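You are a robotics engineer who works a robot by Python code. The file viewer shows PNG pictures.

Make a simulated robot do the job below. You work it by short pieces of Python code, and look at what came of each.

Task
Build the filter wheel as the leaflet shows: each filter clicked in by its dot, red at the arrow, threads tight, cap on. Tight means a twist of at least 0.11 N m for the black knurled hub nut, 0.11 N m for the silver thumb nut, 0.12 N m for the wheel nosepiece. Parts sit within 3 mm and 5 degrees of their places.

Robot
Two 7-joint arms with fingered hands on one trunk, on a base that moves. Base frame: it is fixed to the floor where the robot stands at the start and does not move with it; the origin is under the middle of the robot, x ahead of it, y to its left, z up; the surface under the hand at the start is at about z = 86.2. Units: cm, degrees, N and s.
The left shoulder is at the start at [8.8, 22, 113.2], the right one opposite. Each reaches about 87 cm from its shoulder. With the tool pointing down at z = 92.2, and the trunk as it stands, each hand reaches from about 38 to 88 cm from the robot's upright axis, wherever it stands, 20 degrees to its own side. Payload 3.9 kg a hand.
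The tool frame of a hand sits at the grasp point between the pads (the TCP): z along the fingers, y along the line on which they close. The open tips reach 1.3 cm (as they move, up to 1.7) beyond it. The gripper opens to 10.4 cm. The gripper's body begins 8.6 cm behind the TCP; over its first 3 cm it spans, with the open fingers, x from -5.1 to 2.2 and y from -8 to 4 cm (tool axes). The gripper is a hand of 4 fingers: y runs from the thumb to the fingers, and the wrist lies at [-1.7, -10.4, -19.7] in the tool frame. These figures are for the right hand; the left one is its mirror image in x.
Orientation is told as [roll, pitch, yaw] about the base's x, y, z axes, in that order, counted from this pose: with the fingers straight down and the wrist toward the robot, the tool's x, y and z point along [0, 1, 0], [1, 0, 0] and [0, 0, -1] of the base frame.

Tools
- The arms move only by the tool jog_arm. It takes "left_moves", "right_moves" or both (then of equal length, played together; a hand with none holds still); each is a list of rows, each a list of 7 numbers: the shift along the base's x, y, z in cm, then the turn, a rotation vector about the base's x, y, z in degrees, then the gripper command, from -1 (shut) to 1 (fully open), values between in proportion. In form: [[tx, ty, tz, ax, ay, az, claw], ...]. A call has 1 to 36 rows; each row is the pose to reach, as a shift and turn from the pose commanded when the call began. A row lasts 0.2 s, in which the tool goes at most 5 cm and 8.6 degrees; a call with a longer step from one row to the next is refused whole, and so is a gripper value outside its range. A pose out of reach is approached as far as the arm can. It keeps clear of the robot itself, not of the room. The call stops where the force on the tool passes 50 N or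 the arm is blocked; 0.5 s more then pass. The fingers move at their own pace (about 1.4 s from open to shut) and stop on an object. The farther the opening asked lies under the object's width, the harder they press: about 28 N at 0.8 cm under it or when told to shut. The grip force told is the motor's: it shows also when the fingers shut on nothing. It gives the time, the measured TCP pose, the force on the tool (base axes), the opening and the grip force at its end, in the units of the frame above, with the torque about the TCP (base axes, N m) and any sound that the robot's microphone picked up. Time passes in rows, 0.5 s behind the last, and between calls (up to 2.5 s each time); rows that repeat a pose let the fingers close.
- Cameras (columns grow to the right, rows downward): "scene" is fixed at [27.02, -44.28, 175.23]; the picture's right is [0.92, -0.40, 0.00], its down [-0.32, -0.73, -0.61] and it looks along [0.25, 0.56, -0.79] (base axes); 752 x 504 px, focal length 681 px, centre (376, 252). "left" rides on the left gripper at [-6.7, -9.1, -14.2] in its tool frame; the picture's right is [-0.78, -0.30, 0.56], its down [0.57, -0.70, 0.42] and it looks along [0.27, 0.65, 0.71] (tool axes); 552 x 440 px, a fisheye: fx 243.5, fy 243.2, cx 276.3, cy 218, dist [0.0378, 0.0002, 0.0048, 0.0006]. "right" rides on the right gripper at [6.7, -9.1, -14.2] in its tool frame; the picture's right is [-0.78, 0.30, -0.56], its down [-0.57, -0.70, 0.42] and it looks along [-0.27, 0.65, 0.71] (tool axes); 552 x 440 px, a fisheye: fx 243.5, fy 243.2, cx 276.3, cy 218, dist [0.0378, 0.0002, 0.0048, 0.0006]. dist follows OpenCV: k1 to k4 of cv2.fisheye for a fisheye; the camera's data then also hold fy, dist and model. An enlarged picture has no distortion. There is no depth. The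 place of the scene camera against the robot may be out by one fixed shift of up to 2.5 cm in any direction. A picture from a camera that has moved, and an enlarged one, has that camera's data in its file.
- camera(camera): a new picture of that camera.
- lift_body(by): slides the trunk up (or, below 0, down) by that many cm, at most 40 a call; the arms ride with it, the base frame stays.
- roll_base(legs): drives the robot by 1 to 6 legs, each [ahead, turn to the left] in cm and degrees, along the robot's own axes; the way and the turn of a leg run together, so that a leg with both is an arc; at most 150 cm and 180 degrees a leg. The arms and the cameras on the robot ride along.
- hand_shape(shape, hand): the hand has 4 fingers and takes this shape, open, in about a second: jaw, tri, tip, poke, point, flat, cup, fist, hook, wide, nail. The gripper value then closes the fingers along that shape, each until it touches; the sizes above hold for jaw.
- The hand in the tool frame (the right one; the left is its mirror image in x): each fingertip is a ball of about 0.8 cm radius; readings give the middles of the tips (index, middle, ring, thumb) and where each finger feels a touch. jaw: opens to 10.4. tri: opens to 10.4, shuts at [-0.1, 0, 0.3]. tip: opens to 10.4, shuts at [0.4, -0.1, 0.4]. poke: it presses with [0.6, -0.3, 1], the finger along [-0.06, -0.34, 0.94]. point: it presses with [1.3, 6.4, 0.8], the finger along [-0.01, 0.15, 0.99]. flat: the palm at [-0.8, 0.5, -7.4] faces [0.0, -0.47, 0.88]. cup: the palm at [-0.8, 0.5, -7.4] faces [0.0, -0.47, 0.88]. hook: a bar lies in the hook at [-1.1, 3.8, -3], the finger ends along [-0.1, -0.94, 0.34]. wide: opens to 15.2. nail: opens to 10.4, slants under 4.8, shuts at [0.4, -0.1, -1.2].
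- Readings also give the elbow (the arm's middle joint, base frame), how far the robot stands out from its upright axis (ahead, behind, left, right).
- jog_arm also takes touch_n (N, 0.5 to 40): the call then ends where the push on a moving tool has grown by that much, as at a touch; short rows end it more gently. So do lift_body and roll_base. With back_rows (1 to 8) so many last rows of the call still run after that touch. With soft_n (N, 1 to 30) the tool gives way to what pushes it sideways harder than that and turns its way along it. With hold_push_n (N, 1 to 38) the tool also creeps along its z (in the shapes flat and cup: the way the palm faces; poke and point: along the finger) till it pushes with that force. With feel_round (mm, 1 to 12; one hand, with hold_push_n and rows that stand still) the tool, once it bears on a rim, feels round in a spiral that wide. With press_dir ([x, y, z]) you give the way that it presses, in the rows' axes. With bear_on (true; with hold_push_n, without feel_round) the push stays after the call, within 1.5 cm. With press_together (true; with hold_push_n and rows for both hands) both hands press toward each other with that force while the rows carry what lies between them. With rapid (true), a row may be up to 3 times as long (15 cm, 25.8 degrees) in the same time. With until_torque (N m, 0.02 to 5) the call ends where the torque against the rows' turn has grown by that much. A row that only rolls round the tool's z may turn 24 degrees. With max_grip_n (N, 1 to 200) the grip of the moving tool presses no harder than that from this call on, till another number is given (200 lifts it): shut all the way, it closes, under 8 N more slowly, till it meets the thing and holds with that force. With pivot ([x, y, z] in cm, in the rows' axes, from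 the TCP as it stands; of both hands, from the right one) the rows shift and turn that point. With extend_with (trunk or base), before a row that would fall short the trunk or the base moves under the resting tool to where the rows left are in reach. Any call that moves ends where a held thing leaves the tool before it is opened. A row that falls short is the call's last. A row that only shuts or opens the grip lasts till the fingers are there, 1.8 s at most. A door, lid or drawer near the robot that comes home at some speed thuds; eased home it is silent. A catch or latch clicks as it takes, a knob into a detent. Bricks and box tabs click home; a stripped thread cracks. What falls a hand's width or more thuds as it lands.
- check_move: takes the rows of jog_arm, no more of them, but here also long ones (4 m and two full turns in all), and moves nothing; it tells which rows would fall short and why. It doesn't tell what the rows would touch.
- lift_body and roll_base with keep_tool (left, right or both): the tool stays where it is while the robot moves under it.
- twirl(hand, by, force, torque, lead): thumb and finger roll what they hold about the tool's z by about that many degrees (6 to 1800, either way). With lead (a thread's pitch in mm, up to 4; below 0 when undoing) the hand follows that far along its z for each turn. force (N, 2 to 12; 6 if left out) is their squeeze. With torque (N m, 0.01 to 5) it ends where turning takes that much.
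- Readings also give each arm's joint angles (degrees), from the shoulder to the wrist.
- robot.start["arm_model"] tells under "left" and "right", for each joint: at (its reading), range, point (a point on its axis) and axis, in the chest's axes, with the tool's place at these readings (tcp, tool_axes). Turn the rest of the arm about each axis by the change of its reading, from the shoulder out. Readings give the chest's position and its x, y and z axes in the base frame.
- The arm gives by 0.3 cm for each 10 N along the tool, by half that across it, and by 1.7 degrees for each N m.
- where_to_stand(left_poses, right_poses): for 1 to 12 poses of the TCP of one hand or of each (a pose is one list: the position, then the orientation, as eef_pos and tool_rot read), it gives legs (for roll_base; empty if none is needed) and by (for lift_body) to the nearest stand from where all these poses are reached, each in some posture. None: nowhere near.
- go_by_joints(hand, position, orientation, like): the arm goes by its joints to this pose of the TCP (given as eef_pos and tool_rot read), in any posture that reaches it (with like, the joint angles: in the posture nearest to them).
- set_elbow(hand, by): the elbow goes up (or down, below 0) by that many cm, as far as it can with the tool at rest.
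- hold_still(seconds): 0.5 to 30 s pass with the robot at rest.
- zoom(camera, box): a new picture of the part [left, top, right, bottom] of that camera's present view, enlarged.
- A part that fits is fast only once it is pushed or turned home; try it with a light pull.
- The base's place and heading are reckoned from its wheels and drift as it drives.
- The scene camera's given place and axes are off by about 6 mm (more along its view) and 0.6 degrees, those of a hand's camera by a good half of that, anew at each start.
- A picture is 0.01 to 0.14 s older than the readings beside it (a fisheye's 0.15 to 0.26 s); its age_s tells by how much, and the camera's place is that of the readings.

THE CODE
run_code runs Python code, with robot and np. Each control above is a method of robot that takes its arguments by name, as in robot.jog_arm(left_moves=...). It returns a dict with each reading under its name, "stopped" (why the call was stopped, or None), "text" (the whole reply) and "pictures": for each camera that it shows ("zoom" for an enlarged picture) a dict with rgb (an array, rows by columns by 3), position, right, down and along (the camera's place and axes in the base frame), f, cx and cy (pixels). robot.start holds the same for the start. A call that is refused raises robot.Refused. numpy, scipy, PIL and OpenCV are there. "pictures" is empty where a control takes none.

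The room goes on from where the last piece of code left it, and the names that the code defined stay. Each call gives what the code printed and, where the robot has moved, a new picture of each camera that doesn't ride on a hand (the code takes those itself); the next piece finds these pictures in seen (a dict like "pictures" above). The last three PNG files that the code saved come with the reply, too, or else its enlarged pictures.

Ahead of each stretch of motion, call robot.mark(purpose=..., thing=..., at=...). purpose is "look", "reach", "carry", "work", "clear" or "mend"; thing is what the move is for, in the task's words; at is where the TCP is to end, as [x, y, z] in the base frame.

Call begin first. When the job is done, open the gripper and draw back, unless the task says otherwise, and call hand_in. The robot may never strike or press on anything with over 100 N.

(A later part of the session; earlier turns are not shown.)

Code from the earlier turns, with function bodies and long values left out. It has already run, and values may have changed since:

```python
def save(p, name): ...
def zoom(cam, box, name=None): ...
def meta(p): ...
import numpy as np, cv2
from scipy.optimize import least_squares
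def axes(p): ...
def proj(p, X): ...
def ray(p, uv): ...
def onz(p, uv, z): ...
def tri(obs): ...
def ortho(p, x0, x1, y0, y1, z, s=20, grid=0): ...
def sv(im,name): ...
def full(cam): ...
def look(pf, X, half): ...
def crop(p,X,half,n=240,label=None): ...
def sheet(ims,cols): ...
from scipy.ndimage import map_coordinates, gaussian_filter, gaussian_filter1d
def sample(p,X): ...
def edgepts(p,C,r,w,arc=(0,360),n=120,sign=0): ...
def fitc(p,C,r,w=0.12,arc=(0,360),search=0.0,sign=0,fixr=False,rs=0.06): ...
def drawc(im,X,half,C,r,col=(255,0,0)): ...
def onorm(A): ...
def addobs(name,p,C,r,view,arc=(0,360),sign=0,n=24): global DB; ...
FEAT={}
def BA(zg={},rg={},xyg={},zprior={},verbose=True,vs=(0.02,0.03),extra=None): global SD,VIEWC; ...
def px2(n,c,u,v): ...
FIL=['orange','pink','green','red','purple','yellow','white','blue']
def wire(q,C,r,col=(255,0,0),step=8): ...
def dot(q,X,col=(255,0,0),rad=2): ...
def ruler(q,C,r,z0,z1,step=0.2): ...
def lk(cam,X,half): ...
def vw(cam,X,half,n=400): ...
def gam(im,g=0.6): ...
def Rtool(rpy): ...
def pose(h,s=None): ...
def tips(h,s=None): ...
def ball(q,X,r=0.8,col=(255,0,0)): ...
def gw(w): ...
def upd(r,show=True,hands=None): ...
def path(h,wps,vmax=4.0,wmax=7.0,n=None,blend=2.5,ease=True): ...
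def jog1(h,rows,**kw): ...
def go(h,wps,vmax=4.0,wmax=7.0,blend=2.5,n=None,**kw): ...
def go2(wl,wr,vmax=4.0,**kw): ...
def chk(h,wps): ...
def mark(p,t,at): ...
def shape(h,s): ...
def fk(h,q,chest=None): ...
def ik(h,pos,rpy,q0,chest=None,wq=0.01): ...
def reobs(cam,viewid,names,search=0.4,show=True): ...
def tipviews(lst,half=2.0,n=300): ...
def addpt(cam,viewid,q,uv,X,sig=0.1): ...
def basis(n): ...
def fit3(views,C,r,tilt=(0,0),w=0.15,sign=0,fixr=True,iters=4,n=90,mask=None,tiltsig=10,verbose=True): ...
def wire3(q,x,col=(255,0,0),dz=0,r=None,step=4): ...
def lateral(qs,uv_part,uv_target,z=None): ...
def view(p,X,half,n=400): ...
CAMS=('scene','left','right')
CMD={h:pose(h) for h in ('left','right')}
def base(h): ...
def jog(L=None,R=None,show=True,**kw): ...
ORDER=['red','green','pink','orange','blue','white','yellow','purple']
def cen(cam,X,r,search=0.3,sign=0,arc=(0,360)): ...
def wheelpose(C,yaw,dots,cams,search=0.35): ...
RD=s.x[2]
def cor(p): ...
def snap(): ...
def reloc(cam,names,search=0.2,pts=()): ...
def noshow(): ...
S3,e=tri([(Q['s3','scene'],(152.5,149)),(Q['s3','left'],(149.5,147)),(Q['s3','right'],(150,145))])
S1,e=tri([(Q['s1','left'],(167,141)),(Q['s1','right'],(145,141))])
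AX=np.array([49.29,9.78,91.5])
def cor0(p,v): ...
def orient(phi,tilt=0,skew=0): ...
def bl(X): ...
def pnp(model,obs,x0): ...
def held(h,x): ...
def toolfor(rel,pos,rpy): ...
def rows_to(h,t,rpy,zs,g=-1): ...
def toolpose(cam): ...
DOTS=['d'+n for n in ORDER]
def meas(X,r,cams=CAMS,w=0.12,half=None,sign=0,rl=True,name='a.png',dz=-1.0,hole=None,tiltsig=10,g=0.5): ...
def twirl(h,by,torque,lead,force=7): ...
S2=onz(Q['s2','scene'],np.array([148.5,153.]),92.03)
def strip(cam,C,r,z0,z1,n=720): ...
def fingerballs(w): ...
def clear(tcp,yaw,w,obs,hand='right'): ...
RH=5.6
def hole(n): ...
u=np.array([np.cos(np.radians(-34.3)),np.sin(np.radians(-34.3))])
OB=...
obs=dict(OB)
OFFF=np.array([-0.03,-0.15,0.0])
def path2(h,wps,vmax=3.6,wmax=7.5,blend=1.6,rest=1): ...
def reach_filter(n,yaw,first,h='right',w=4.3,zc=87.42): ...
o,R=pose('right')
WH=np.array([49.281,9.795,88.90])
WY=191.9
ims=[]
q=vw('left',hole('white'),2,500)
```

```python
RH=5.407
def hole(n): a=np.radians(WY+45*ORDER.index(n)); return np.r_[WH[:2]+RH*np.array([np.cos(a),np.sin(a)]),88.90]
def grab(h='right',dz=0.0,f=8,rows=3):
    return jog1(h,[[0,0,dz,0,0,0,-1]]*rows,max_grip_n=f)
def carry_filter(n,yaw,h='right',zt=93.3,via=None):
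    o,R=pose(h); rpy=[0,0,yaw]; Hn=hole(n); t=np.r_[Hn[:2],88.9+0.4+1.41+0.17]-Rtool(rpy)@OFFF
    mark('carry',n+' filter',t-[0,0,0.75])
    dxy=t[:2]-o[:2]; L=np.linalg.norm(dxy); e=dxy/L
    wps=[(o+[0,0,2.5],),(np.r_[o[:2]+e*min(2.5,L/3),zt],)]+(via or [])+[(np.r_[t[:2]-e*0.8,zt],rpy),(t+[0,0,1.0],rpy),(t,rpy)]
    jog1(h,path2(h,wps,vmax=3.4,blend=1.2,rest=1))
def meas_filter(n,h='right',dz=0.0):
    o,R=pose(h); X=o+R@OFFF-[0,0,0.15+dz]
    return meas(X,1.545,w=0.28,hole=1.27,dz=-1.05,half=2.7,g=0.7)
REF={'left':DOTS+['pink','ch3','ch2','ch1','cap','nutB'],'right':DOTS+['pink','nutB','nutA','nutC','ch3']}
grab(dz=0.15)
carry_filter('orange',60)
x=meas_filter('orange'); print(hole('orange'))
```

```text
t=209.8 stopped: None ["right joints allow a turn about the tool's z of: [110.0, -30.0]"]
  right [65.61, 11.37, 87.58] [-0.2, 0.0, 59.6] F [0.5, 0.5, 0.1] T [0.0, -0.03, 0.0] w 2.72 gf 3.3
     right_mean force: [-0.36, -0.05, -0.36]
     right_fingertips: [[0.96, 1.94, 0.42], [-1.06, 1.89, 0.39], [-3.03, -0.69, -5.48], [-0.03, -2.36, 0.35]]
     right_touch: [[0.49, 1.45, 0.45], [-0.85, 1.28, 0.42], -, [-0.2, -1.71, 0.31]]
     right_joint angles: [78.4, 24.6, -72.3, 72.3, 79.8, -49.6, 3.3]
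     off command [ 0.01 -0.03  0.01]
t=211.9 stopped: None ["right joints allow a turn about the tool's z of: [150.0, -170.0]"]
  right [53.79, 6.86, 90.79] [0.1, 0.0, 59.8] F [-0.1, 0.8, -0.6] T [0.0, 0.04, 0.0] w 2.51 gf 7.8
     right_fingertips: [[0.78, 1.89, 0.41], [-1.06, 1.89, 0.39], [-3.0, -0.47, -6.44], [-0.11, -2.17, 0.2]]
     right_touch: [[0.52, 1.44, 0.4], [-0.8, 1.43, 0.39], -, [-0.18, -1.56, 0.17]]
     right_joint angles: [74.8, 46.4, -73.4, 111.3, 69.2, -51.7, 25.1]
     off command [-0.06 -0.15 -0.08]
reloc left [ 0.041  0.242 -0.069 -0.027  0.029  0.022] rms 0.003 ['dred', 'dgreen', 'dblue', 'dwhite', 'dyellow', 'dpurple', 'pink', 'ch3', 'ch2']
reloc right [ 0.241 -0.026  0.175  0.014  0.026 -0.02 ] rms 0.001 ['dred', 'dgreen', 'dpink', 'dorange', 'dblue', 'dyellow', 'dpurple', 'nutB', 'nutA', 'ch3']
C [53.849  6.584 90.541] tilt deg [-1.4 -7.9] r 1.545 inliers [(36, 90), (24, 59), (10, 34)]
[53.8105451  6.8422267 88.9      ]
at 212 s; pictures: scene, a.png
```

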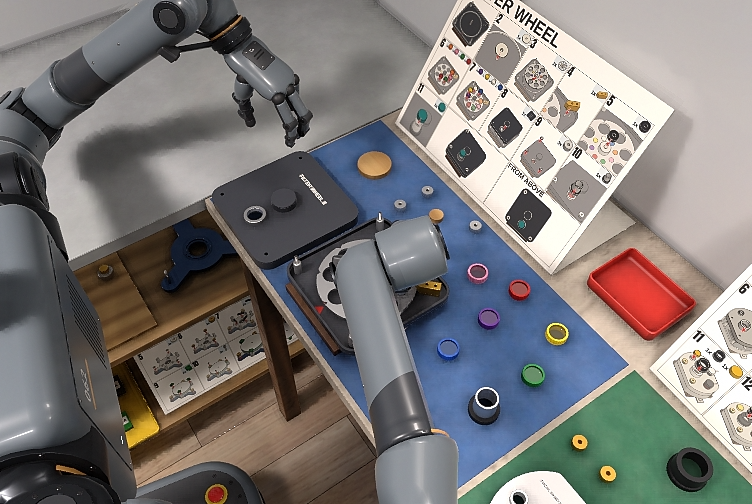

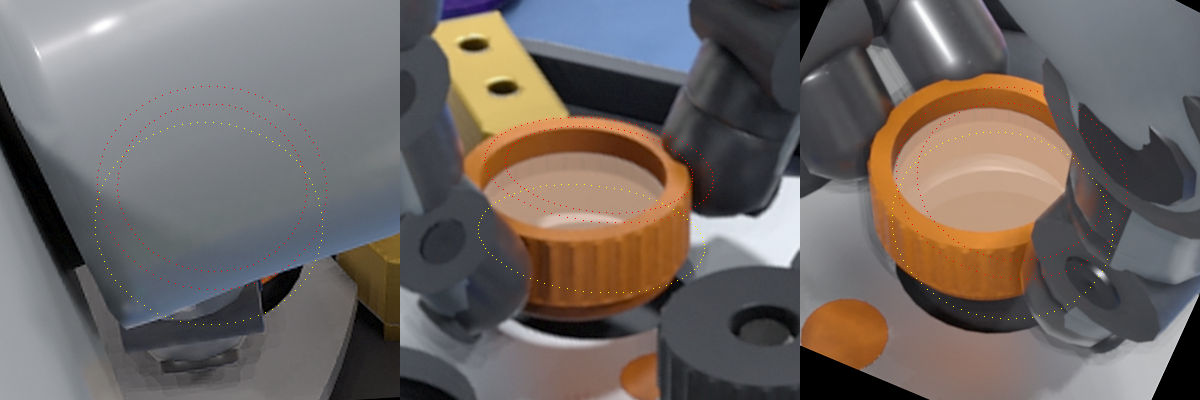

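```python
helpers14=r'''
def search2(p,X,radii,search=0.6,s=50.):
    half=max(radii)+search+0.2
    im=ortho(p,X[0]-half,X[0]+half,X[1]-half,X[1]+half,X[2],s).astype(np.float32)
    im=gaussian_filter(np.sqrt(np.clip(im,0,None))*16,(1.3,1.3,0)); gv,gu=np.gradient(im,axis=(0,1))
    a=np.radians(np.arange(0,360,5)); d=np.arange(-search,search+1e-6,0.025); DX,DY=np.meshgrid(d,d,indexing='ij'); tot=0
    for R in radii:
        v=np.clip(np.round((half-(DX[...,None]+R*np.cos(a)))*s).astype(int),0,im.shape[0]-1); u=np.clip(np.round((half-(DY[...,None]+R*np.sin(a)))*s).astype(int),0,im.shape[1]-1)
        gr=np.linalg.norm(gv[v,u]*np.cos(a)[:,None]+gu[v,u]*np.sin(a)[:,None],axis=-1)
        gt=np.linalg.norm(-gv[v,u]*np.sin(a)[:,None]+gu[v,u]*np.cos(a)[:,None],axis=-1)
        tot=tot+np.sqrt(np.clip(gr-1.5*gt,0,8)).mean(-1)
    k=np.unravel_index(tot.argmax(),tot.shape)
    return np.array([X[0]+DX[k],X[1]+DY[k],X[2]]),float(tot[k]/len(radii)),float(np.median(tot)/len(radii))
def fitrims(ps,C,radii,w=0.09,tiltsig=10,n=90):
    x=np.r_[C,0,0].astype(float); ang=np.radians(np.arange(n)*360/n)
    for it in range(4):
        a,b,nn=basis([x[3],x[4],1]); data=[]; dirs=np.cos(ang)[:,None]*a+np.sin(ang)[:,None]*b
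        for p in ps:
            for r in radii:
                rr=np.linspace(r-w,r+w,31); X=x[:3]+dirs[:,None]*rr[None,:,None]
                v=gaussian_filter1d(np.sqrt(sample(p,X).clip(0)),1.3,axis=1,mode='nearest'); g=np.linalg.norm(np.gradient(v,axis=1),axis=-1)
                k=g[:,1:-1].argmax(1)+1; i=np.arange(n); gm=g[i,k]; ok=(gm>0.25*np.percentile(gm,75))&(k>1)&(k<29)
                d=X[i,k][ok]-p['position']; data.append((np.array(p['position']),d/np.linalg.norm(d,axis=1,keepdims=True),r))
        def f(y,full=False):
            a,b,nn=basis([y[3],y[4],1]); out=[]
            for o,d,r in data:
                P=o+d*(((y[:3]-o)@nn)/(d@nn))[:,None]; out.append(np.linalg.norm(P-y[:3],axis=1)-r)
            return out if full else np.r_[np.concatenate(out),y[3:5]*0.02/np.radians(tiltsig)]
        x=least_squares(f,x,loss='cauchy',f_scale=0.012).x; w=max(w*0.8,0.05)
    print('C',x[:3].round(3),'tilt',np.degrees(x[3:5]).round(1),'inliers',[int((np.abs(e)<0.02).sum()) for e in f(x,True)])
    return np.r_[x,radii[0]]
def measr(X,radii,cams=('left','right'),search=0.55,half=None,dz=-1.05,g=0.7,rl=True,target=None,name='a.png',extra=('scene',),tiltsig=10):
    if rl:
        snap()
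        for c in cams:
            if c!='scene': reloc(c,REF[c],search=0.35)
    half=half or radii[0]+1.1; X=np.array(X,float)
    ps=[lk(c,X,half*1.1) for c in cams]; ps=[p for p in ps if p is not None]
    res=[search2(p,X,radii,search) for p in ps]
    C,e=tri([(p,proj(p,r[0])) for p,r in zip(ps,res)]); print('search',[(round(r[1],2),round(r[2],2)) for r in res],C.round(2),np.round(e,3))
    x=fitrims(ps,C,radii,tiltsig=tiltsig); ims=[]
    for p in ps+[lk(c,X,half*1.1) for c in extra if c not in cams]:
        q=view(p,X-[0,0,0.6],half,400); q['rgb']=gam(q['rgb'],g)
        for r in radii: wire3(q,x,r=r)
        wire3(q,x,dz=dz,col=(255,255,0))
        if target is not None: wire(q,target[:3],target[3],(0,255,0),5)
        ims.append(q['rgb'])
    sv(sheet(ims,3),name); return x
'''
open('helpers14.py','w').write(helpers14); exec(helpers14)
o,R=pose('right')
x=measr(o+R@OFFF-[0,0,0.15],(1.545,1.268),rl=False,target=np.r_[hole('orange'),1.44]); print(hole('orange'), R.T@(x[:3]-o))
```

```text
search [(2.36, 0.7), (2.0, 0.74)] [53.96  7.04 90.63] [0.029 0.029]
C [53.985  7.04  90.582] tilt [ 0.5 -0.3] inliers [37, 49, 23, 18]
[53.8105451  6.8422267 88.9      ] [-0.07831285  0.25337524  0.20768436]
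at 212 s; pictures: a.png
```

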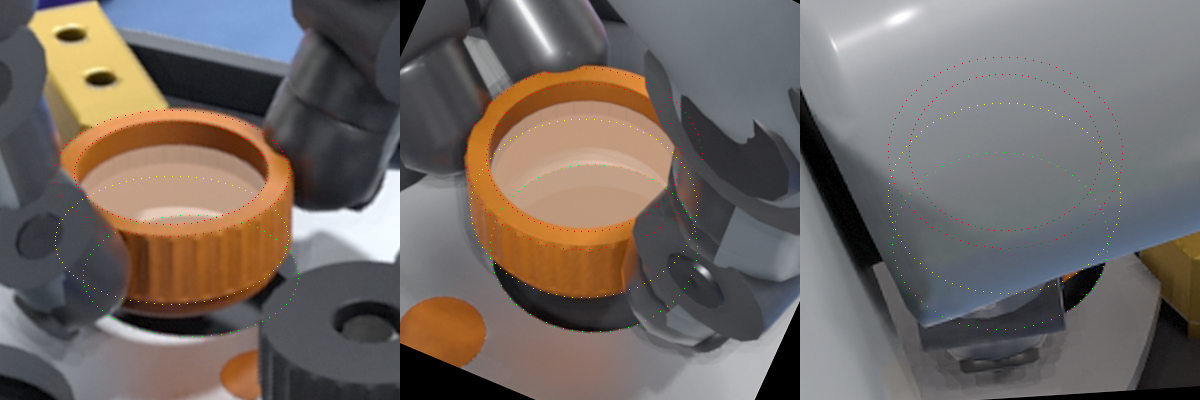

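```python
def insert(n,x,h='right',touch=6,extra=0.25):
    Hn=hole(n); d=Hn[:2]-(x[:2]-1.4*x[3:5]); gap=x[2]-1.41-Hn[2]; print('shift',d.round(2),'gap',round(gap,2))
    o,R=pose(h); mark('carry',n+' filter',o+[d[0],d[1],-gap-0.36])
    zs=[0,-gap*0.35,-gap*0.8]+list(-gap-np.arange(0.1,0.37+extra,0.13))
    return jog1(h,[[d[0],d[1],z,0,0,0,-1] for z in zs],touch_n=touch)
r=insert('orange',x)
x=measr(np.r_[hole('orange')[:2],90.1],(1.545,1.268),target=np.r_[hole('orange'),1.44],search=0.4); print(hole('orange'))
```

```text
shift [-0.16 -0.21] gap 0.27
t=214.3 stopped: stopped in row 7 (right hand): the force on the tool changed by as much as was asked; the commanded pose now lies on the row's line, as far along as the tool got ["right joints allow a turn about the tool's z of: [150.0, -180.0]", "stopped in row 7 (right hand): the force on the tool changed by as much as was asked; the commanded pose now lies on the row's line, as far along as the tool got"]
  right [53.7, 6.77, 90.3] [0.2, 0.0, 59.9] F [0.4, 0.2, 0.7] T [0.03, -0.02, -0.04] w 2.52 gf 7.6
     right_fingertips: [[0.78, 1.89, 0.41], [-1.13, 1.74, 0.31], [-3.13, -0.45, -6.43], [-0.05, -2.18, 0.19]]
     right_touch: [[0.59, 1.5, 0.44], [-0.76, 1.29, 0.26], -, [-0.12, -1.62, 0.27]]
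     right_joint angles: [74.1, 46.6, -73.5, 111.5, 68.5, -51.4, 25.0]
reloc left [ 0.063  0.231 -0.083 -0.036  0.011  0.038] rms 0.002 ['dred', 'dgreen', 'dblue', 'dwhite', 'dyellow', 'dpurple', 'pink', 'ch3', 'ch2']
reloc right [ 0.042 -0.016 -0.056  0.036  0.092  0.025] rms 0.002 ['dred', 'dgreen', 'dpink', 'dorange', 'dblue', 'dyellow', 'dpurple', 'nutB', 'nutA', 'ch3']
search [(2.46, 1.1), (2.04, 0.93)] [53.8   6.87 90.18] [0.003 0.003]
C [53.826  6.844 90.144] tilt [-0.2  0.2] inliers [41, 52, 45, 62]
[53.8105451  6.8422267 88.9      ]
at 214 s; pictures: scene, a.png
```

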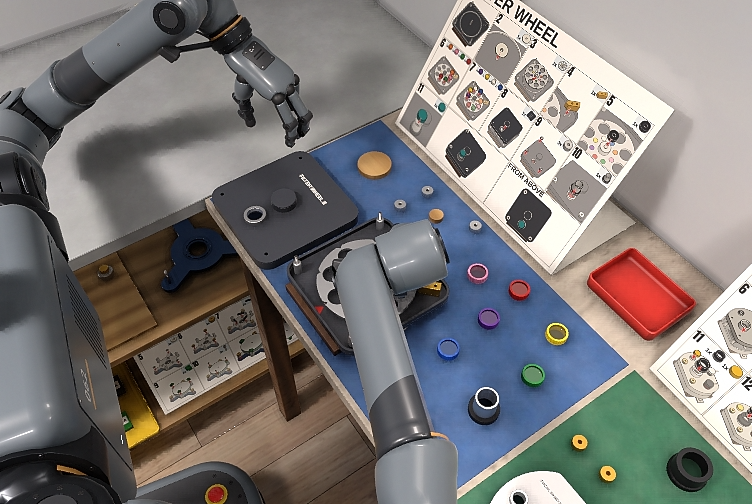

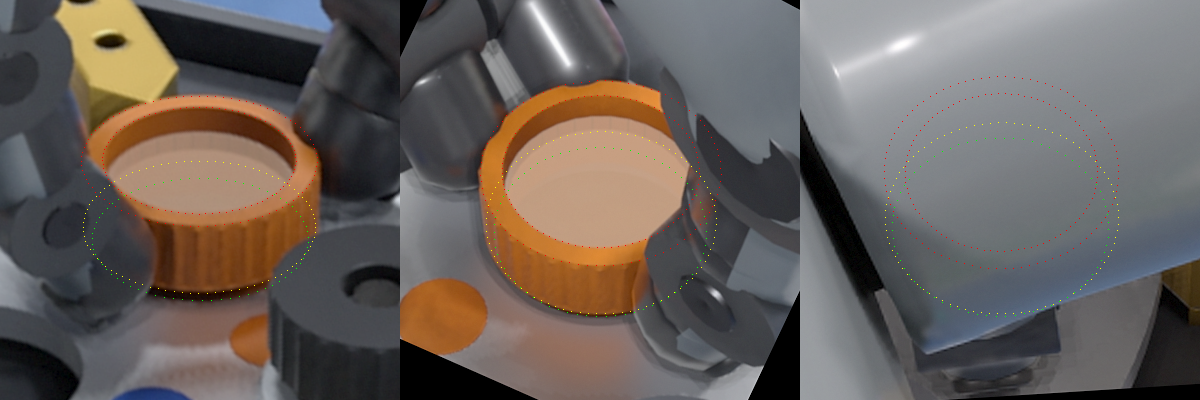

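```python
def press(n,ztop,h='right',touch=16,wopen=3.5,depth=0.75):
    o,R=pose(h); Hn=hole(n); t=np.r_[Hn[:2],ztop+1.62]-R@np.array([-0.1,-0.05,0])
    mark('work',n+' filter',t-[0,0,0.45])
    d=t-o; d[:2]*=0.7
    jog1(h,[[0,0,0,0,0,0,gw(wopen)],[0,0,0.6,0,0,0,gw(wopen)],np.r_[d,0,0,0,gw(wopen-0.3)],np.r_[d,0,0,0,gw(0.6)]],max_grip_n=8)
    return jog1(h,[[0,0,-z,0,0,0,gw(0.6)] for z in np.arange(0.15,depth+0.3,0.15)],touch_n=touch)
r=press('orange',90.14)
x=measr(np.r_[hole('orange')[:2],90.0],(1.545,1.268),target=np.r_[hole('orange'),1.44],search=0.3)
```

```text
t=217.1 stopped: None ["right joints allow a turn about the tool's z of: [150.0, -180.0]"]
  right [53.71, 6.88, 91.74] [0.1, 0.0, 59.9] F [0.9, -0.3, 0.3] T [0.01, 0.03, -0.01] w 0.9 gf 0.1
     right_fingertips: [[0.8, 1.01, 0.44], [-1.11, 1.02, 0.32], [-3.05, -0.69, -5.4], [-0.05, -1.22, 0.14]]
     right_joint angles: [75.2, 46.9, -72.4, 111.7, 70.3, -52.6, 24.8]
     off command [-0.02 -0.01 -0.02]
t=218.8 stopped: None ["right joints allow a turn about the tool's z of: [150.0, -180.0]", 'heard: snap']
  right [53.7, 6.88, 91.32] [0.0, 0.0, 59.8] F [-1.2, -2.2, 8.8] T [-0.15, 0.09, 0.02] w 0.73 gf 0.1
     right_fingertips: [[0.86, 1.07, 0.37], [-1.1, 1.11, 0.39], [-3.05, -0.69, -5.4], [-0.08, -1.17, 0.23]]
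     right_touch: [-, -, -, [0.24, -1.54, 1.29]]
     right_joint angles: [74.8, 46.6, -72.7, 111.4, 69.6, -52.3, 24.8]
     off command [-0.03 -0.01  0.46]
reloc left [ 0.202  0.17   0.025  0.014  0.098 -0.109] rms 0.008 ['dred', 'dgreen', 'dblue', 'dwhite', 'dyellow', 'dpurple', 'pink', 'ch3', 'ch2', 'cap']
reloc right [ 0.061 -0.152  0.203  0.07   0.019 -0.037] rms 0.009 ['dred', 'dgreen', 'dpink', 'dorange', 'dblue', 'dyellow', 'dpurple', 'nutB', 'nutA', 'ch3']
search [(1.02, 0.57), (1.04, 0.52)] [53.84  6.77 89.83] [0.01 0.01]
C [53.803  6.795 89.878] tilt [0.2 0.2] inliers [36, 29, 36, 30]
at 219 s; pictures: scene, a.png
```

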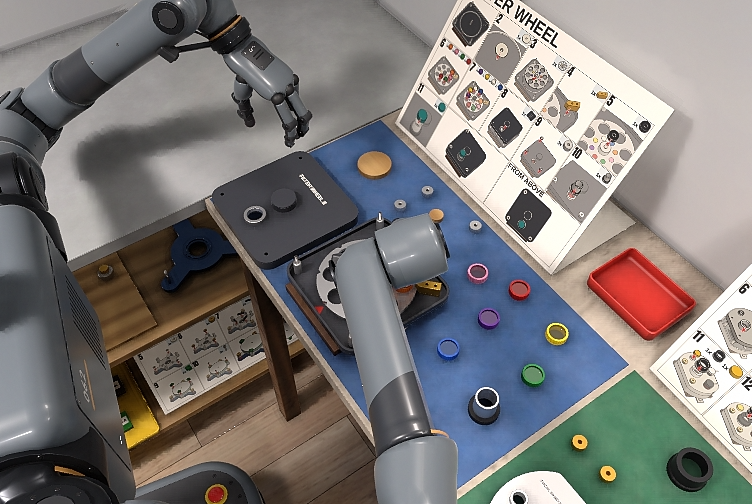

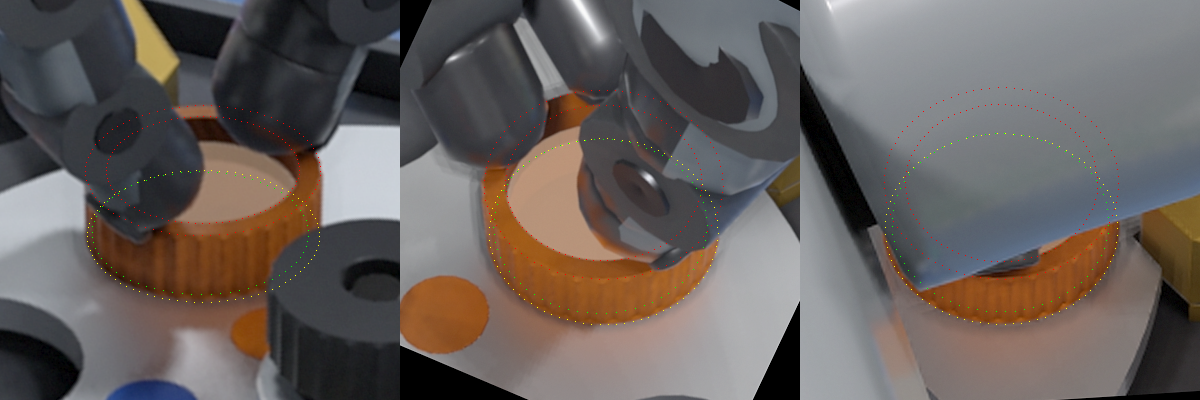

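```python
OFFF=np.array([-0.08,0.05,0])
def fingerballs(w):
    yf=w/2+0.68; yt=-(w/2+0.88); B=[]
    for x,y,s,r in ((0.88,yf,1,0.68),(-1.1,yf,1,0.68),(0,yt,-1,0.8)):
        B+=[(x,y,0.36,r),(x,y+s*0.45,0.85,0.5),(x,y+s*0.7,-0.75,0.8),(x,y+s*1.05,-1.8,0.75),(x,y+s*1.3,-2.8,0.9)]
    return np.array(B)
obs=dict(OB); obs['orange']=(*hole('orange')[:2],89.97,1.56)
for n in FIL[1:]:
    Hn=hole(n); out=[]
    for yaw in range(-40,165,10):
        tcp=np.r_[Hn[:2],90.3]-Rtool([0,0,yaw])@OFFF
        c=clear(tcp,yaw,3.4,obs)[0]
        if c>0: out.append((yaw,c))
    print(n,out); obs[n]=(*Hn[:2],89.97,1.56)
o,R=pose('right'); P=FEAT['pink']; Hn=hole('pink')
for yaw in (-28,100):
    rows=[np.r_[np.array(p)-o,0,0,y-59.8,gw(4)] for p,y in [(o+[0,0,2],59.8),([P[0],P[1],92],30),([P[0],P[1],87.5],30),([P[0],P[1],93],30),([Hn[0],Hn[1],93],yaw),([Hn[0],Hn[1],90],yaw)]]
    print(yaw,robot.check_move(right_moves=np.round(rows,2).tolist())['text'])
```

```text
pink [(-40, 1.02), (-30, 0.58), (-20, 0.17), (100, 0.21), (110, 0.05), (130, 0.12), (140, 0.5), (150, 0.95), (160, 1.09)]
green [(50, 0.08), (60, 0.19), (80, 0.02), (90, 0.3), (100, 0.73), (110, 1.21), (120, 0.86), (130, 0.41)]
red [(0, 0.01), (10, 0.23), (20, 0.07), (40, 0.14), (50, 0.52), (60, 0.97), (70, 1.09), (80, 0.63), (90, 0.18), (160, 0.08)]
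purple [(-40, 0.1), (-30, 0.21), (-10, 0.04), (0, 0.31), (10, 0.75), (20, 1.23), (30, 0.86), (40, 0.41), (120, 0.3), (130, 0.28), (160, 0.06)]
yellow [(-40, 0.52), (-30, 0.97), (-20, 1.09), (-10, 0.63), (0, 0.18), (70, 0.08), (80, 0.53), (90, 0.1), (120, 0.23), (130, 0.72), (140, 1.02), (150, 0.58), (160, 0.17)]
white [(30, 0.3), (40, 0.29), (70, 0.04), (80, 0.45), (90, 1.0), (100, 0.8), (110, 0.37)]
blue [(-20, 0.08), (-10, 0.52), (0, 0.08), (30, 0.21), (40, 0.41)]
-28 every row is in reach
right fingertips at the last pose, as now bent (base frame): [[51.7, 4.7, 89.3], [50.9, 3.0, 89.2], [48.4, 2.1, 95.0], [49.4, 5.0, 89.3]]
100 every row is in reach
right fingertips at the last pose, as now bent (base frame): [[49.5, 5.3, 89.3], [51.3, 5.7, 89.2], [53.5, 4.3, 95.0], [50.6, 3.3, 89.3]]
at 219 s; pictures: scene
```

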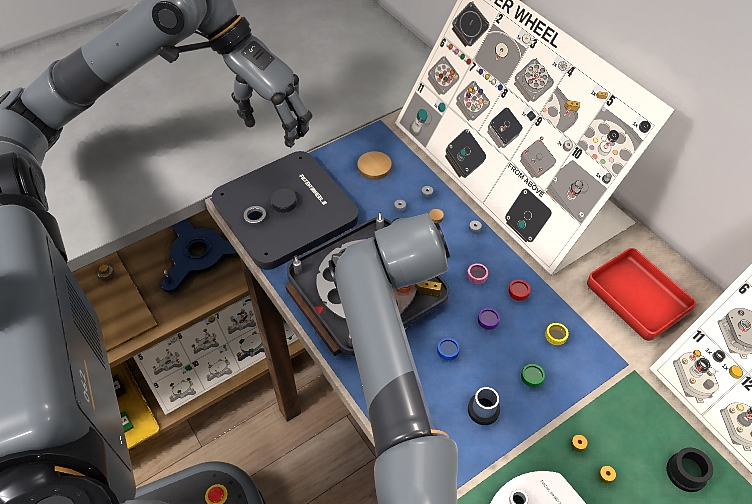

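```python
def update_wheel(cams=('scene','left'),refs=('ch3','ch2','ch1','cap','nose','nutB','nutC','yellow','purple','white','red','green')):
    global WH,WY
    snap(); reloc('left',[r for r in refs if r not in DONE],search=0.35)
    x1=wheelpose(WH,WY,ORDER,cams); WH=x1[:3].copy(); WY=x1[5]
    for k,n in enumerate(ORDER):
        a=np.radians(WY+45*k); FEAT['d'+n]=np.r_[WH+RD*np.array([np.cos(a),np.sin(a),0]),0.594]
    return x1
DONE=['orange']
def check_seated(n,cams=('scene','left')):
    X=np.r_[hole(n)[:2],89.95]; ps=[lk(c,X,2.4) for c in cams]; print(n,end=' '); x=fitrims(ps,X,(1.545,1.268)); return x
CMD['right']=(CMD['right'][0],CMD['right'][1])
o,R=pose('right')
t=reach_filter('pink',78,[(o+[0,0,1.8],None,gw(1.5)),(o+[3,-0.5,2.4],None,gw(3.5))],zc=87.55)
update_wheel(); check_seated('orange')
ims=[]
for c in CAMS:
    q=vw(c,FEAT['pink'][:3]-[0,0,.5],3.8,400); q['rgb']=gam(q['rgb'],0.7)
    wire(q,FEAT['pink'][:3],1.54,(0,255,0)); ims.append(q['rgb'])
ims+=[gam(vw(c,hole('orange'),3,400)['rgb'],0.7) for c in CAMS[:2]]
sv(sheet(ims,3),'a.png')
```

```text
t=220.8 stopped: None ["right joints allow a turn about the tool's z of: [150.0, -20.0]"]
  right [65.92, 5.04, 87.62] [-0.2, 0.0, 77.8] F [-0.7, -0.5, 0.5] T [0.01, 0.0, -0.01] w 4.04 gf 0.0
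     right_fingertips: [[0.86, 2.86, 0.4], [-1.09, 2.92, 0.43], [-3.05, -0.69, -5.4], [-0.03, -2.98, 0.36]]
     right_joint angles: [76.2, 29.4, -66.2, 68.4, 97.9, -57.3, -31.1]
     off command [ 0.03 -0.14  0.07]
reloc left [0.071 0.036 0.026 0.004 0.13  0.127] rms 0.005 ['ch3', 'ch2', 'cap', 'white']
wheel [ 49.288   9.793  88.897   0.057   0.076 191.426] rms 0.002 [('red', 's'), ('red', 'l'), ('green', 's'), ('green', 'l'), ('pink', 's'), ('orange', 's'), ('blue', 's'), ('blue', 'l'), ('white', 's'), ('white', 'l'), ('yellow', 's'), ('yellow', 'l'), ('purple', 's'), ('purple', 'l')]
orange C [53.796  6.798 89.889] tilt [0.5 0.4] inliers [84, 89, 59, 40]
at 221 s; pictures: scene, a.png
```

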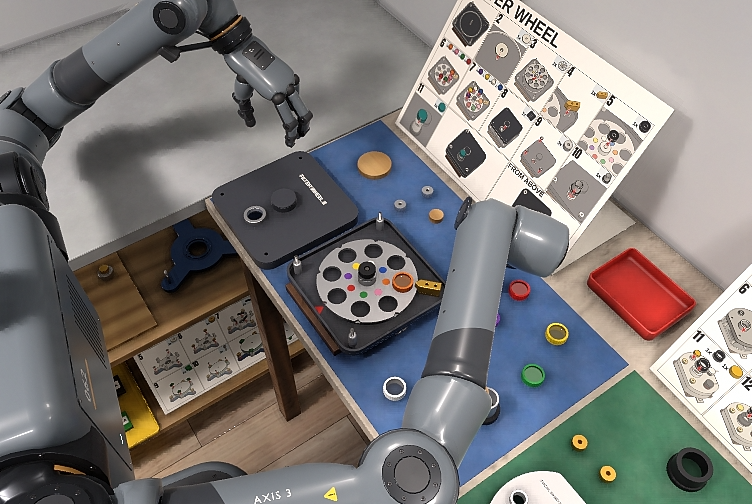

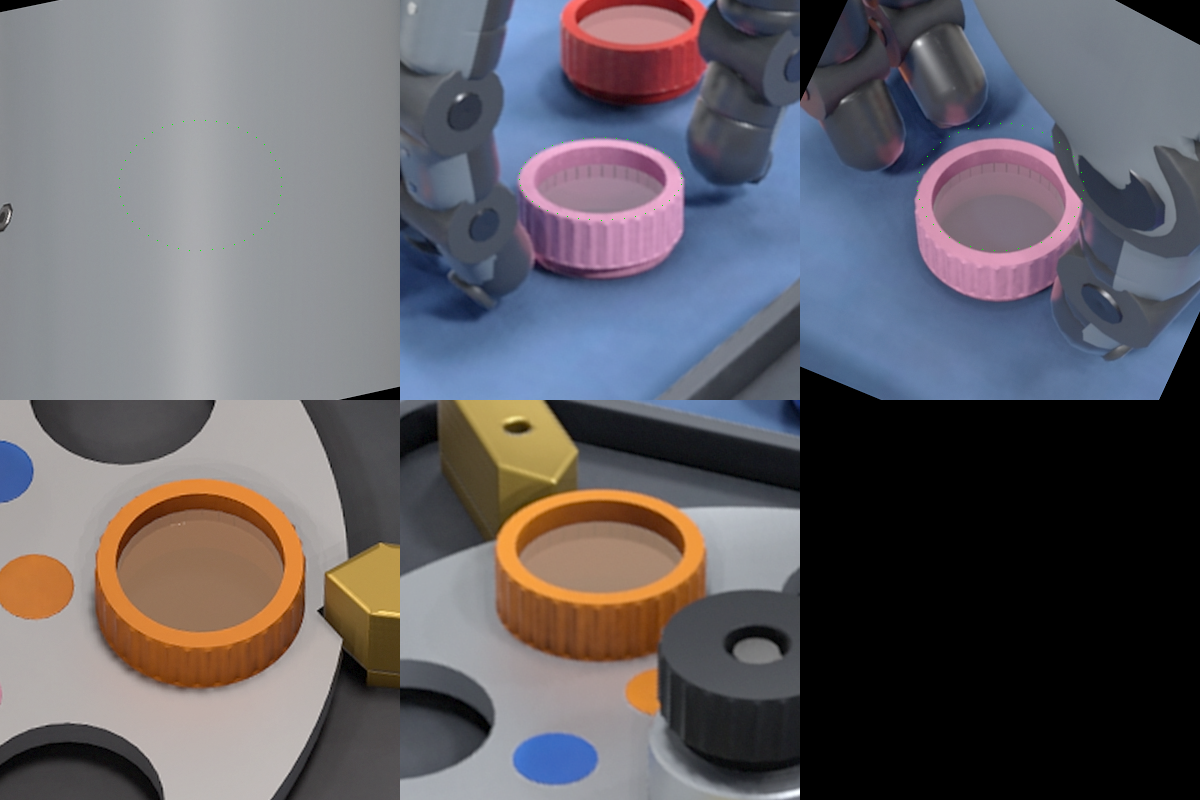

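```python
FEAT['orange']=np.r_[53.796,6.798,89.889,1.545]
REF={'left':DOTS+['ch3','ch2','ch1','cap','nutB'],'right':DOTS+['nutB','nutA','nutC','ch3']}
grab()
carry_filter('pink',101,zt=93.6)
o,R=pose('right')
x=measr(o+R@OFFF-[0,0,0.15],(1.545,1.268),target=np.r_[hole('pink'),1.44]); print(hole('pink'), R.T@(x[:3]-o))
```

```text
t=222.7 stopped: None ["right joints allow a turn about the tool's z of: [150.0, -20.0]"]
  right [65.91, 5.01, 87.65] [-0.3, 0.1, 77.8] F [-1.1, 0.2, 0.0] T [-0.02, 0.01, -0.02] w 2.53 gf 6.5
     right_mean force: [0.1, 0.08, -0.06]
     right_fingertips: [[0.82, 1.88, 0.42], [-1.15, 2.03, 0.26], [-3.06, -0.73, -6.23], [0.02, -2.13, 0.29]]
     right_touch: [[0.53, 1.42, 0.45], [-0.78, 1.53, 0.38], -, [-0.17, -1.53, 0.31]]
     right_joint angles: [76.2, 29.5, -66.2, 68.5, 97.9, -57.3, -31.0]
     off command [ 0.02 -0.17  0.1 ]
t=225.1 stopped: None ["right joints allow a turn about the tool's z of: [180.0, -150.0]"]
  right [50.4, 4.49, 91.04] [0.0, -0.5, 100.8] F [4.2, -1.9, 3.5] T [0.14, 0.03, -0.14] w 2.32 gf 8.2
     right_fingertips: [[0.75, 1.84, 0.49], [-1.12, 1.95, 0.29], [-3.02, -0.41, -6.45], [-0.11, -2.18, 0.33]]
     right_touch: [[0.53, 1.41, 0.38], [-0.55, 4.29, -0.78], -, [-0.22, -1.65, 0.37]]
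     right_joint angles: [71.2, 45.8, -63.0, 104.5, 103.6, -62.4, -34.0]
     off command [ 0.13 -0.11  0.26]
reloc left [ 0.086  0.069  0.097 -0.082  0.142  0.106] rms 0.003 ['dred', 'dgreen', 'dblue', 'dwhite', 'dyellow', 'dpurple', 'ch3', 'ch2']
reloc right [ 0.202  0.098  0.293  0.513 -0.151 -0.171] rms 0.007 ['dred', 'dgreen', 'dpurple', 'nutC', 'ch3']
search [(1.14, 0.61), (1.61, 0.67)] [50.6   4.64 90.79] [0.017 0.017]
C [50.596  4.641 90.795] tilt [-0.2 -0.3] inliers [21, 27, 23, 55]
[50.35907221  4.49354351 88.9       ] [-0.22086333  0.10951588  0.24623689]
at 225 s; pictures: scene, a.png
```

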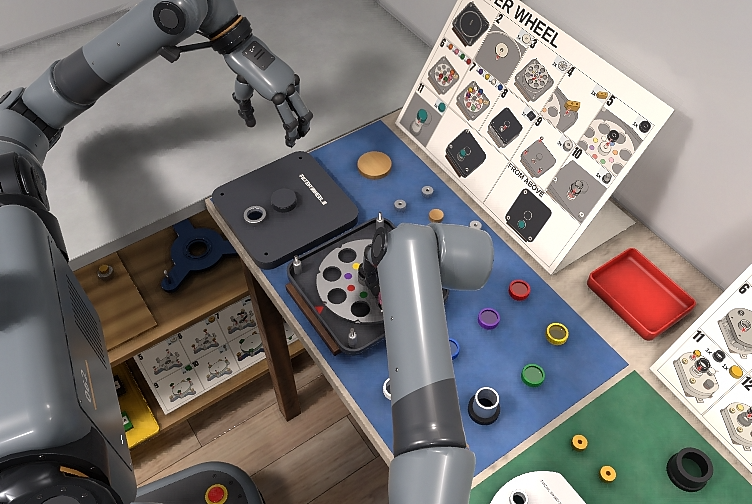

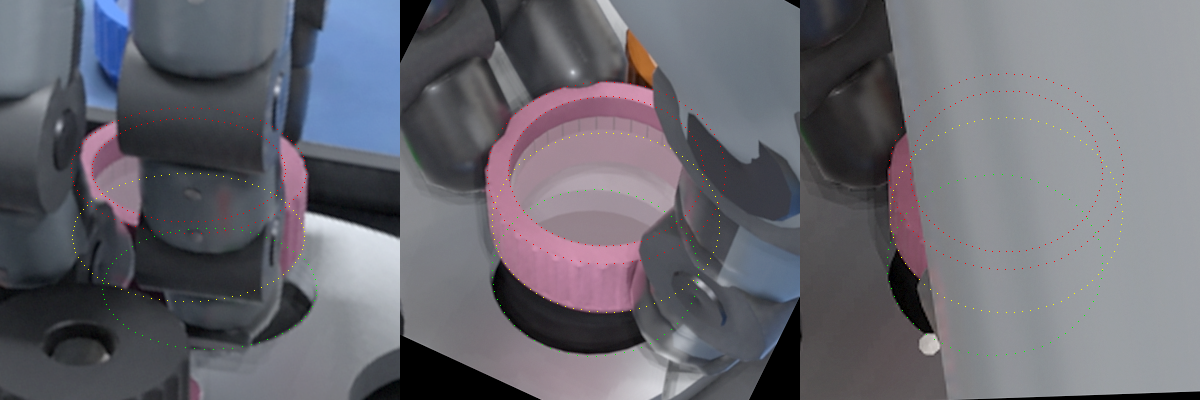

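```python
def fingerballs(w):
    yf=w/2+0.68; yt=-(w/2+0.88); B=[]
    for x,y,s,r,k,up in ((0.85,yf,1,0.68,1.15,0.9),(-1.1,yf,1,0.68,1.5,0.75),(0,yt,-1,0.8,0.9,1.1)):
        B+=[(x,y,0.36,r),(x,y+s*0.5,0.85,0.5),(x-0.25,y+s*k,0.36-up,0.85),(x+0.25,y+s*k,0.36-up,0.85),(x,y+s*(k+0.4),-1.8,0.8),(x,y+s*(k+0.6),-2.8,0.9)]
    return np.array(B)
def table(order,placed,w=3.3,lo=-45,hi=170):
    obs=dict(OB)
    for n in placed: obs[n]=(*hole(n)[:2],89.9,1.56)
    for n in order:
        Hn=hole(n); out=[]
        for yaw in range(lo,hi,5):
            tcp=np.r_[Hn[:2],90.3]-Rtool([0,0,yaw])@OFFF
            c=clear(tcp,yaw,w,obs)[0]
            if c>0.1: out.append((yaw,c))
        print(n,out); obs[n]=(*Hn[:2],89.9,1.56)
table(FIL[1:],['orange'])
```

```text
pink [(-45, 0.69), (-40, 0.97), (-35, 0.8), (-30, 0.59), (-25, 0.38), (-20, 0.18), (145, 0.29), (150, 0.6), (155, 0.92), (160, 1.07), (165, 0.84)]
green [(100, 0.3), (105, 0.61), (110, 0.93), (115, 1.07), (120, 0.84), (125, 0.62), (130, 0.4), (135, 0.18)]
red [(55, 0.31), (60, 0.62), (65, 0.94), (70, 1.07), (75, 0.84), (80, 0.62), (85, 0.4), (90, 0.18), (160, 0.12), (165, 0.33)]
purple [(10, 0.31), (15, 0.62), (20, 0.94), (25, 1.07), (30, 0.84), (35, 0.62), (40, 0.4), (45, 0.18), (115, 0.12), (120, 0.33), (125, 0.23)]
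yellow [(-35, 0.31), (-30, 0.62), (-25, 0.94), (-20, 1.07), (-15, 0.84), (-10, 0.62), (-5, 0.4), (0, 0.18), (70, 0.12), (75, 0.33), (80, 0.24), (125, 0.22), (130, 0.45), (135, 0.71), (140, 0.99), (145, 0.8), (150, 0.59), (155, 0.38), (160, 0.18)]
white [(-45, 0.18), (25, 0.12), (30, 0.33), (35, 0.24), (85, 0.22), (90, 0.46), (95, 0.75), (100, 0.8), (105, 0.59), (110, 0.38), (115, 0.18)]
blue [(-20, 0.12), (-15, 0.33), (-10, 0.24), (35, 0.2), (40, 0.4), (45, 0.18)]
at 225 s; pictures: none, as the robot has not moved
```

```python
o,R=pose('right'); rpy=[0,0,155]; Hn=hole('pink'); t=np.r_[Hn[:2],90.92]-Rtool(rpy)@np.array([-0.12,0.08,0])
mark('mend','pink filter',t)
jog1('right',path2('right',[(o+[0.1,-0.3,0.8],),(t+[0,-0.2,0.9],[0,0,140]),(t,rpy)],vmax=1.0,blend=0.2,rest=1))
o,R=pose('right')
x=measr(o+R@OFFF-[0,0,0.2],(1.545,1.268),target=np.r_[hole('pink'),1.44]); print(hole('pink'), R.T@(x[:3]-o))
```

```text
t=227.6 stopped: None ["right joints allow a turn about the tool's z of: [240.0, -100.0]"]
  right [50.44, 4.24, 91.07] [-0.2, -0.1, 155.0] F [-0.6, -0.1, -0.4] T [-0.01, -0.02, 0.03] w 2.35 gf 7.6
     right_fingertips: [[0.85, 2.0, 0.32], [-1.15, 1.99, 0.42], [-3.02, -0.41, -6.45], [0.01, -2.02, 0.32]]
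     right_touch: [[0.48, 1.41, 0.45], [-0.85, 1.54, 0.46], -, [-0.15, -1.56, 0.23]]
     right_joint angles: [77.8, 27.0, -60.4, 76.8, 116.7, -97.9, -87.5]
     off command [ 0.06 -0.11  0.15]
reloc left [ 0.073  0.062 -0.13  -0.007  0.1    0.043] rms 0.002 ['dred', 'dgreen', 'dblue', 'dwhite', 'dyellow', 'dpurple', 'ch3', 'ch2']
reloc right [-0.013  0.048 -0.202 -0.21   0.057  0.486] rms 0.017 ['nutB', 'nutA']
search [(1.73, 0.6), (1.72, 0.6)] [50.65  4.47 90.67] [0.085 0.085]
C [50.709  4.495 90.689] tilt [-2.  -0.5] inliers [29, 20, 24, 57]
[50.35907221  4.49354351 88.9       ] [-0.34343664 -0.13683313  0.38192393]
at 228 s; pictures: scene, a.png
```

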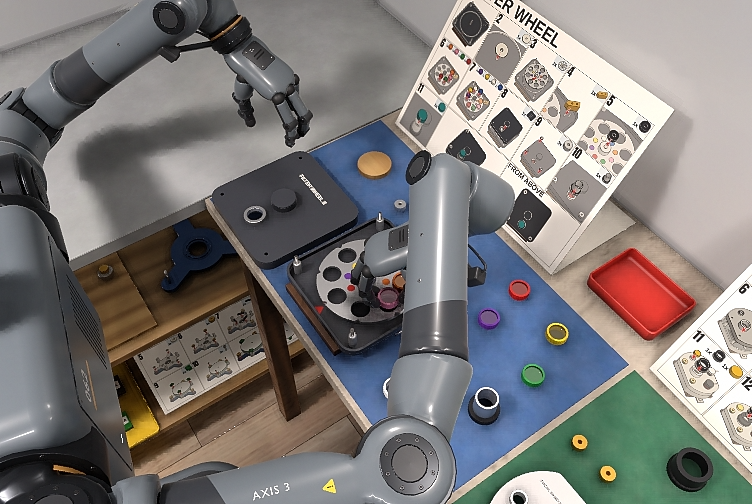

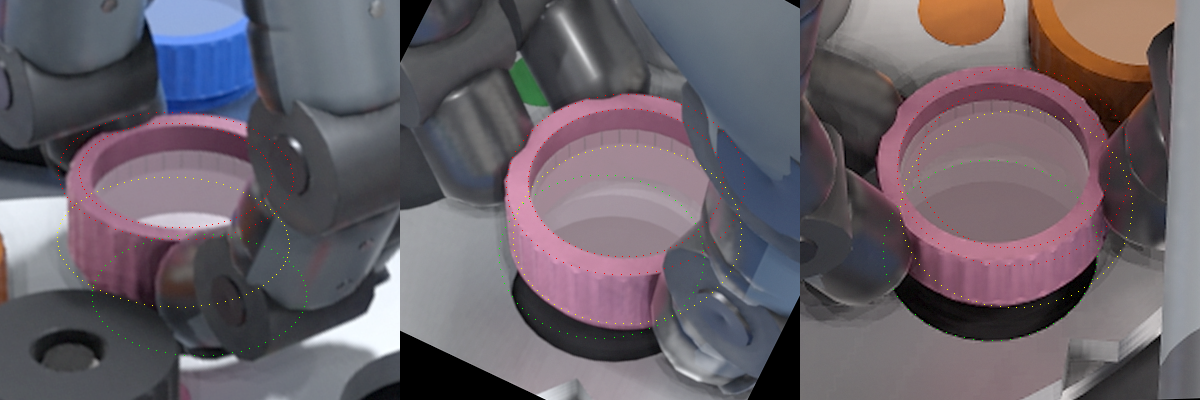

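```python
x=measr(o+R@OFFF-[0,0,0.2],(1.545,1.268),cams=('scene','left'),rl=False,extra=(),target=np.r_[hole('pink'),1.44]); print(hole('pink'), R.T@(x[:3]-o))
```

```text
search [(2.37, 0.76), (1.73, 0.59)] [50.48  4.61 90.8 ] [0.004 0.004]
C [50.47   4.602 90.791] tilt [-0.2  0.1] inliers [48, 82, 30, 41]
[50.35907221  4.49354351 88.9       ] [-0.34017744  0.12507562  0.28032486]
at 228 s; pictures: a.png
```

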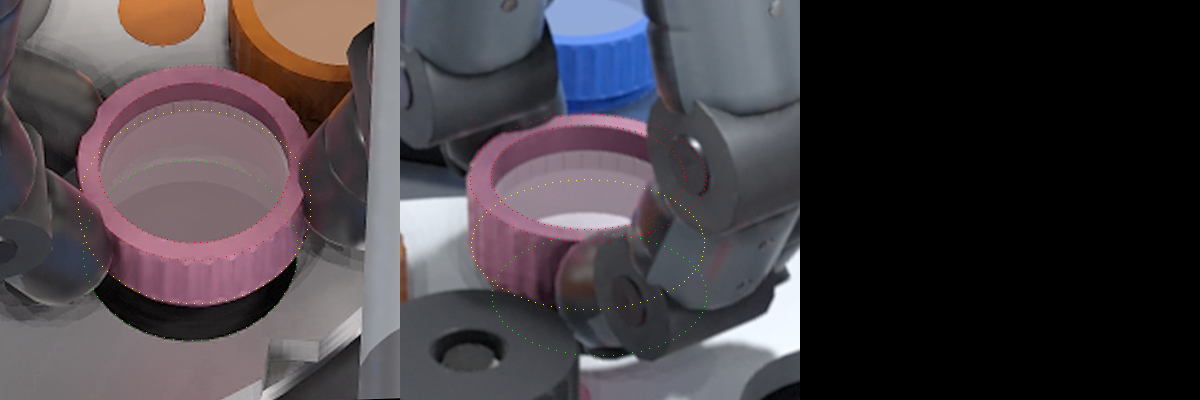

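```python
def insert(n,x,h='right',touch=5,extra=0.2):
    Hn=hole(n); d=Hn[:2]-(x[:2]-1.4*x[3:5]); gap=x[2]-1.41-Hn[2]; print('shift',d.round(2),'gap',round(gap,2))
    o,R=pose(h); mark('carry',n+' filter',o+[d[0],d[1],-gap-0.2])
    zs=[-0.05*gap,-gap*0.4,-gap*0.8]+list(-gap-np.arange(0.1,0.37+extra,0.13))
    return jog1(h,[[d[0],d[1],z,0,0,0,-1] for z in zs],touch_n=touch)
def press(n,h='right',touch=16,wopen=3.3):
    o,R=pose(h); d=R@np.array([0,0.1,0])+[0,0,1.5]
    mark('work',n+' filter',o+d-[0,0,0.5])
    jog1(h,[[0,0,0,0,0,0,gw(wopen)],[0,0,0.7,0,0,0,gw(wopen)],np.r_[d,0,0,0,gw(wopen-0.3)],np.r_[d,0,0,0,gw(0.6)]],max_grip_n=8,show=False)
    return jog1(h,[[0,0,-z,0,0,0,gw(0.6)] for z in np.arange(0.2,1.01,0.16)],touch_n=touch)
r=insert('pink',x)
x=measr(np.r_[hole('pink')[:2],90.15],(1.545,1.268),cams=('scene','left'),extra=('right',),target=np.r_[hole('pink'),1.44],search=0.4); print(hole('pink'))
```

```text
shift [-0.12 -0.11] gap 0.48
t=229.6 stopped: stopped in row 7 (right hand): the force on the tool changed by as much as was asked; the commanded pose now lies on the row's line, as far along as the tool got ["right joints allow a turn about the tool's z of: [240.0, -100.0]", "stopped in row 7 (right hand): the force on the tool changed by as much as was asked; the commanded pose now lies on the row's line, as far along as the tool got"]
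  right [50.23, 4.15, 90.44] [-0.2, -0.1, 154.9] F [0.9, -0.5, 0.4] T [0.0, -0.01, 0.02] w 2.39 gf 7.7
     right_fingertips: [[0.84, 1.82, 0.32], [-1.09, 1.93, 0.41], [-3.02, -0.41, -6.45], [0.02, -2.17, 0.32]]
     right_touch: [[0.6, 1.4, 0.43], [-0.76, 1.46, 0.4], -, [-0.08, -1.65, 0.28]]
     right_joint angles: [77.1, 27.0, -60.5, 77.3, 116.1, -97.4, -87.4]
reloc left [ 0.068  0.073 -0.089 -0.008  0.112  0.045] rms 0.003 ['dred', 'dgreen', 'dblue', 'dwhite', 'dyellow', 'dpurple', 'ch3', 'ch2']
search [(2.45, 0.93), (1.64, 0.86)] [50.35  4.54 90.2 ] [0.001 0.001]
C [50.353  4.535 90.197] tilt [-0.  -0.7] inliers [57, 86, 40, 31]
[50.35907221  4.49354351 88.9       ]
at 230 s; pictures: scene, a.png
```

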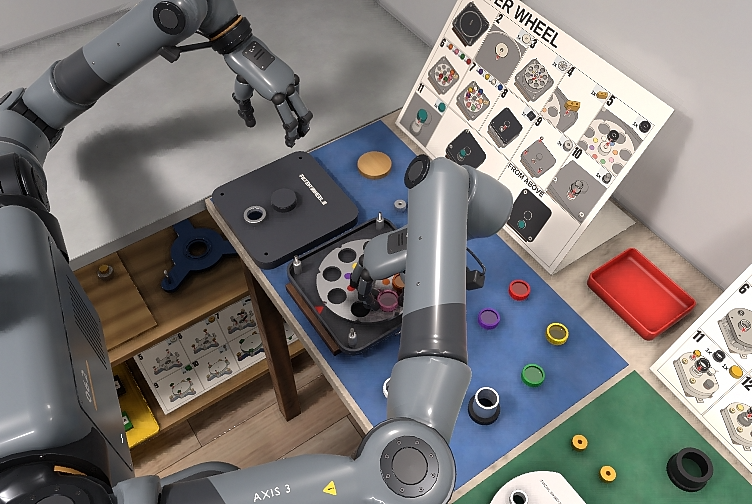

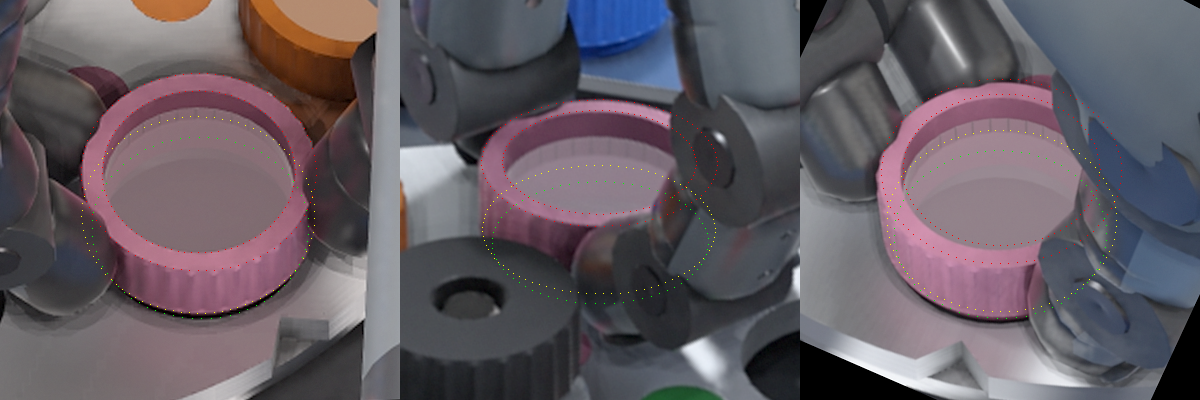

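```python
r=press('pink')
x=measr(np.r_[hole('pink')[:2],89.9],(1.545,1.268),cams=('scene','left'),extra=('right',),target=np.r_[hole('pink'),1.44],search=0.3)
```

```text
t=234.3 stopped: None ["right joints allow a turn about the tool's z of: [230.0, -100.0]", 'heard: snap']
  right [50.25, 4.19, 91.4] [-0.3, 0.3, 154.8] F [1.9, -0.1, 11.0] T [-0.1, -0.16, 0.0] w 0.71 gf 0.0
     right_fingertips: [[0.81, 1.19, 0.36], [-1.12, 1.09, 0.43], [-3.01, -0.66, -5.4], [-0.03, -1.23, 0.28]]
     right_touch: [-, [-0.82, 0.83, 1.35], -, [0.22, -1.65, 1.31]]
     right_joint angles: [77.5, 27.3, -59.7, 77.8, 116.2, -98.0, -86.6]
     off command [ 0.11 -0.    0.46]
reloc left [ 0.033  0.062 -0.051  0.01   0.118  0.026] rms 0.004 ['dred', 'dgreen', 'dblue', 'dwhite', 'dyellow', 'dpurple', 'ch3', 'ch2']
search [(0.98, 0.52), (0.97, 0.56)] [50.17  4.39 89.97] [0.139 0.139]
C [50.235  4.423 90.017] tilt [-0.3 -0.3] inliers [38, 43, 26, 34]
at 234 s; pictures: scene, a.png
```

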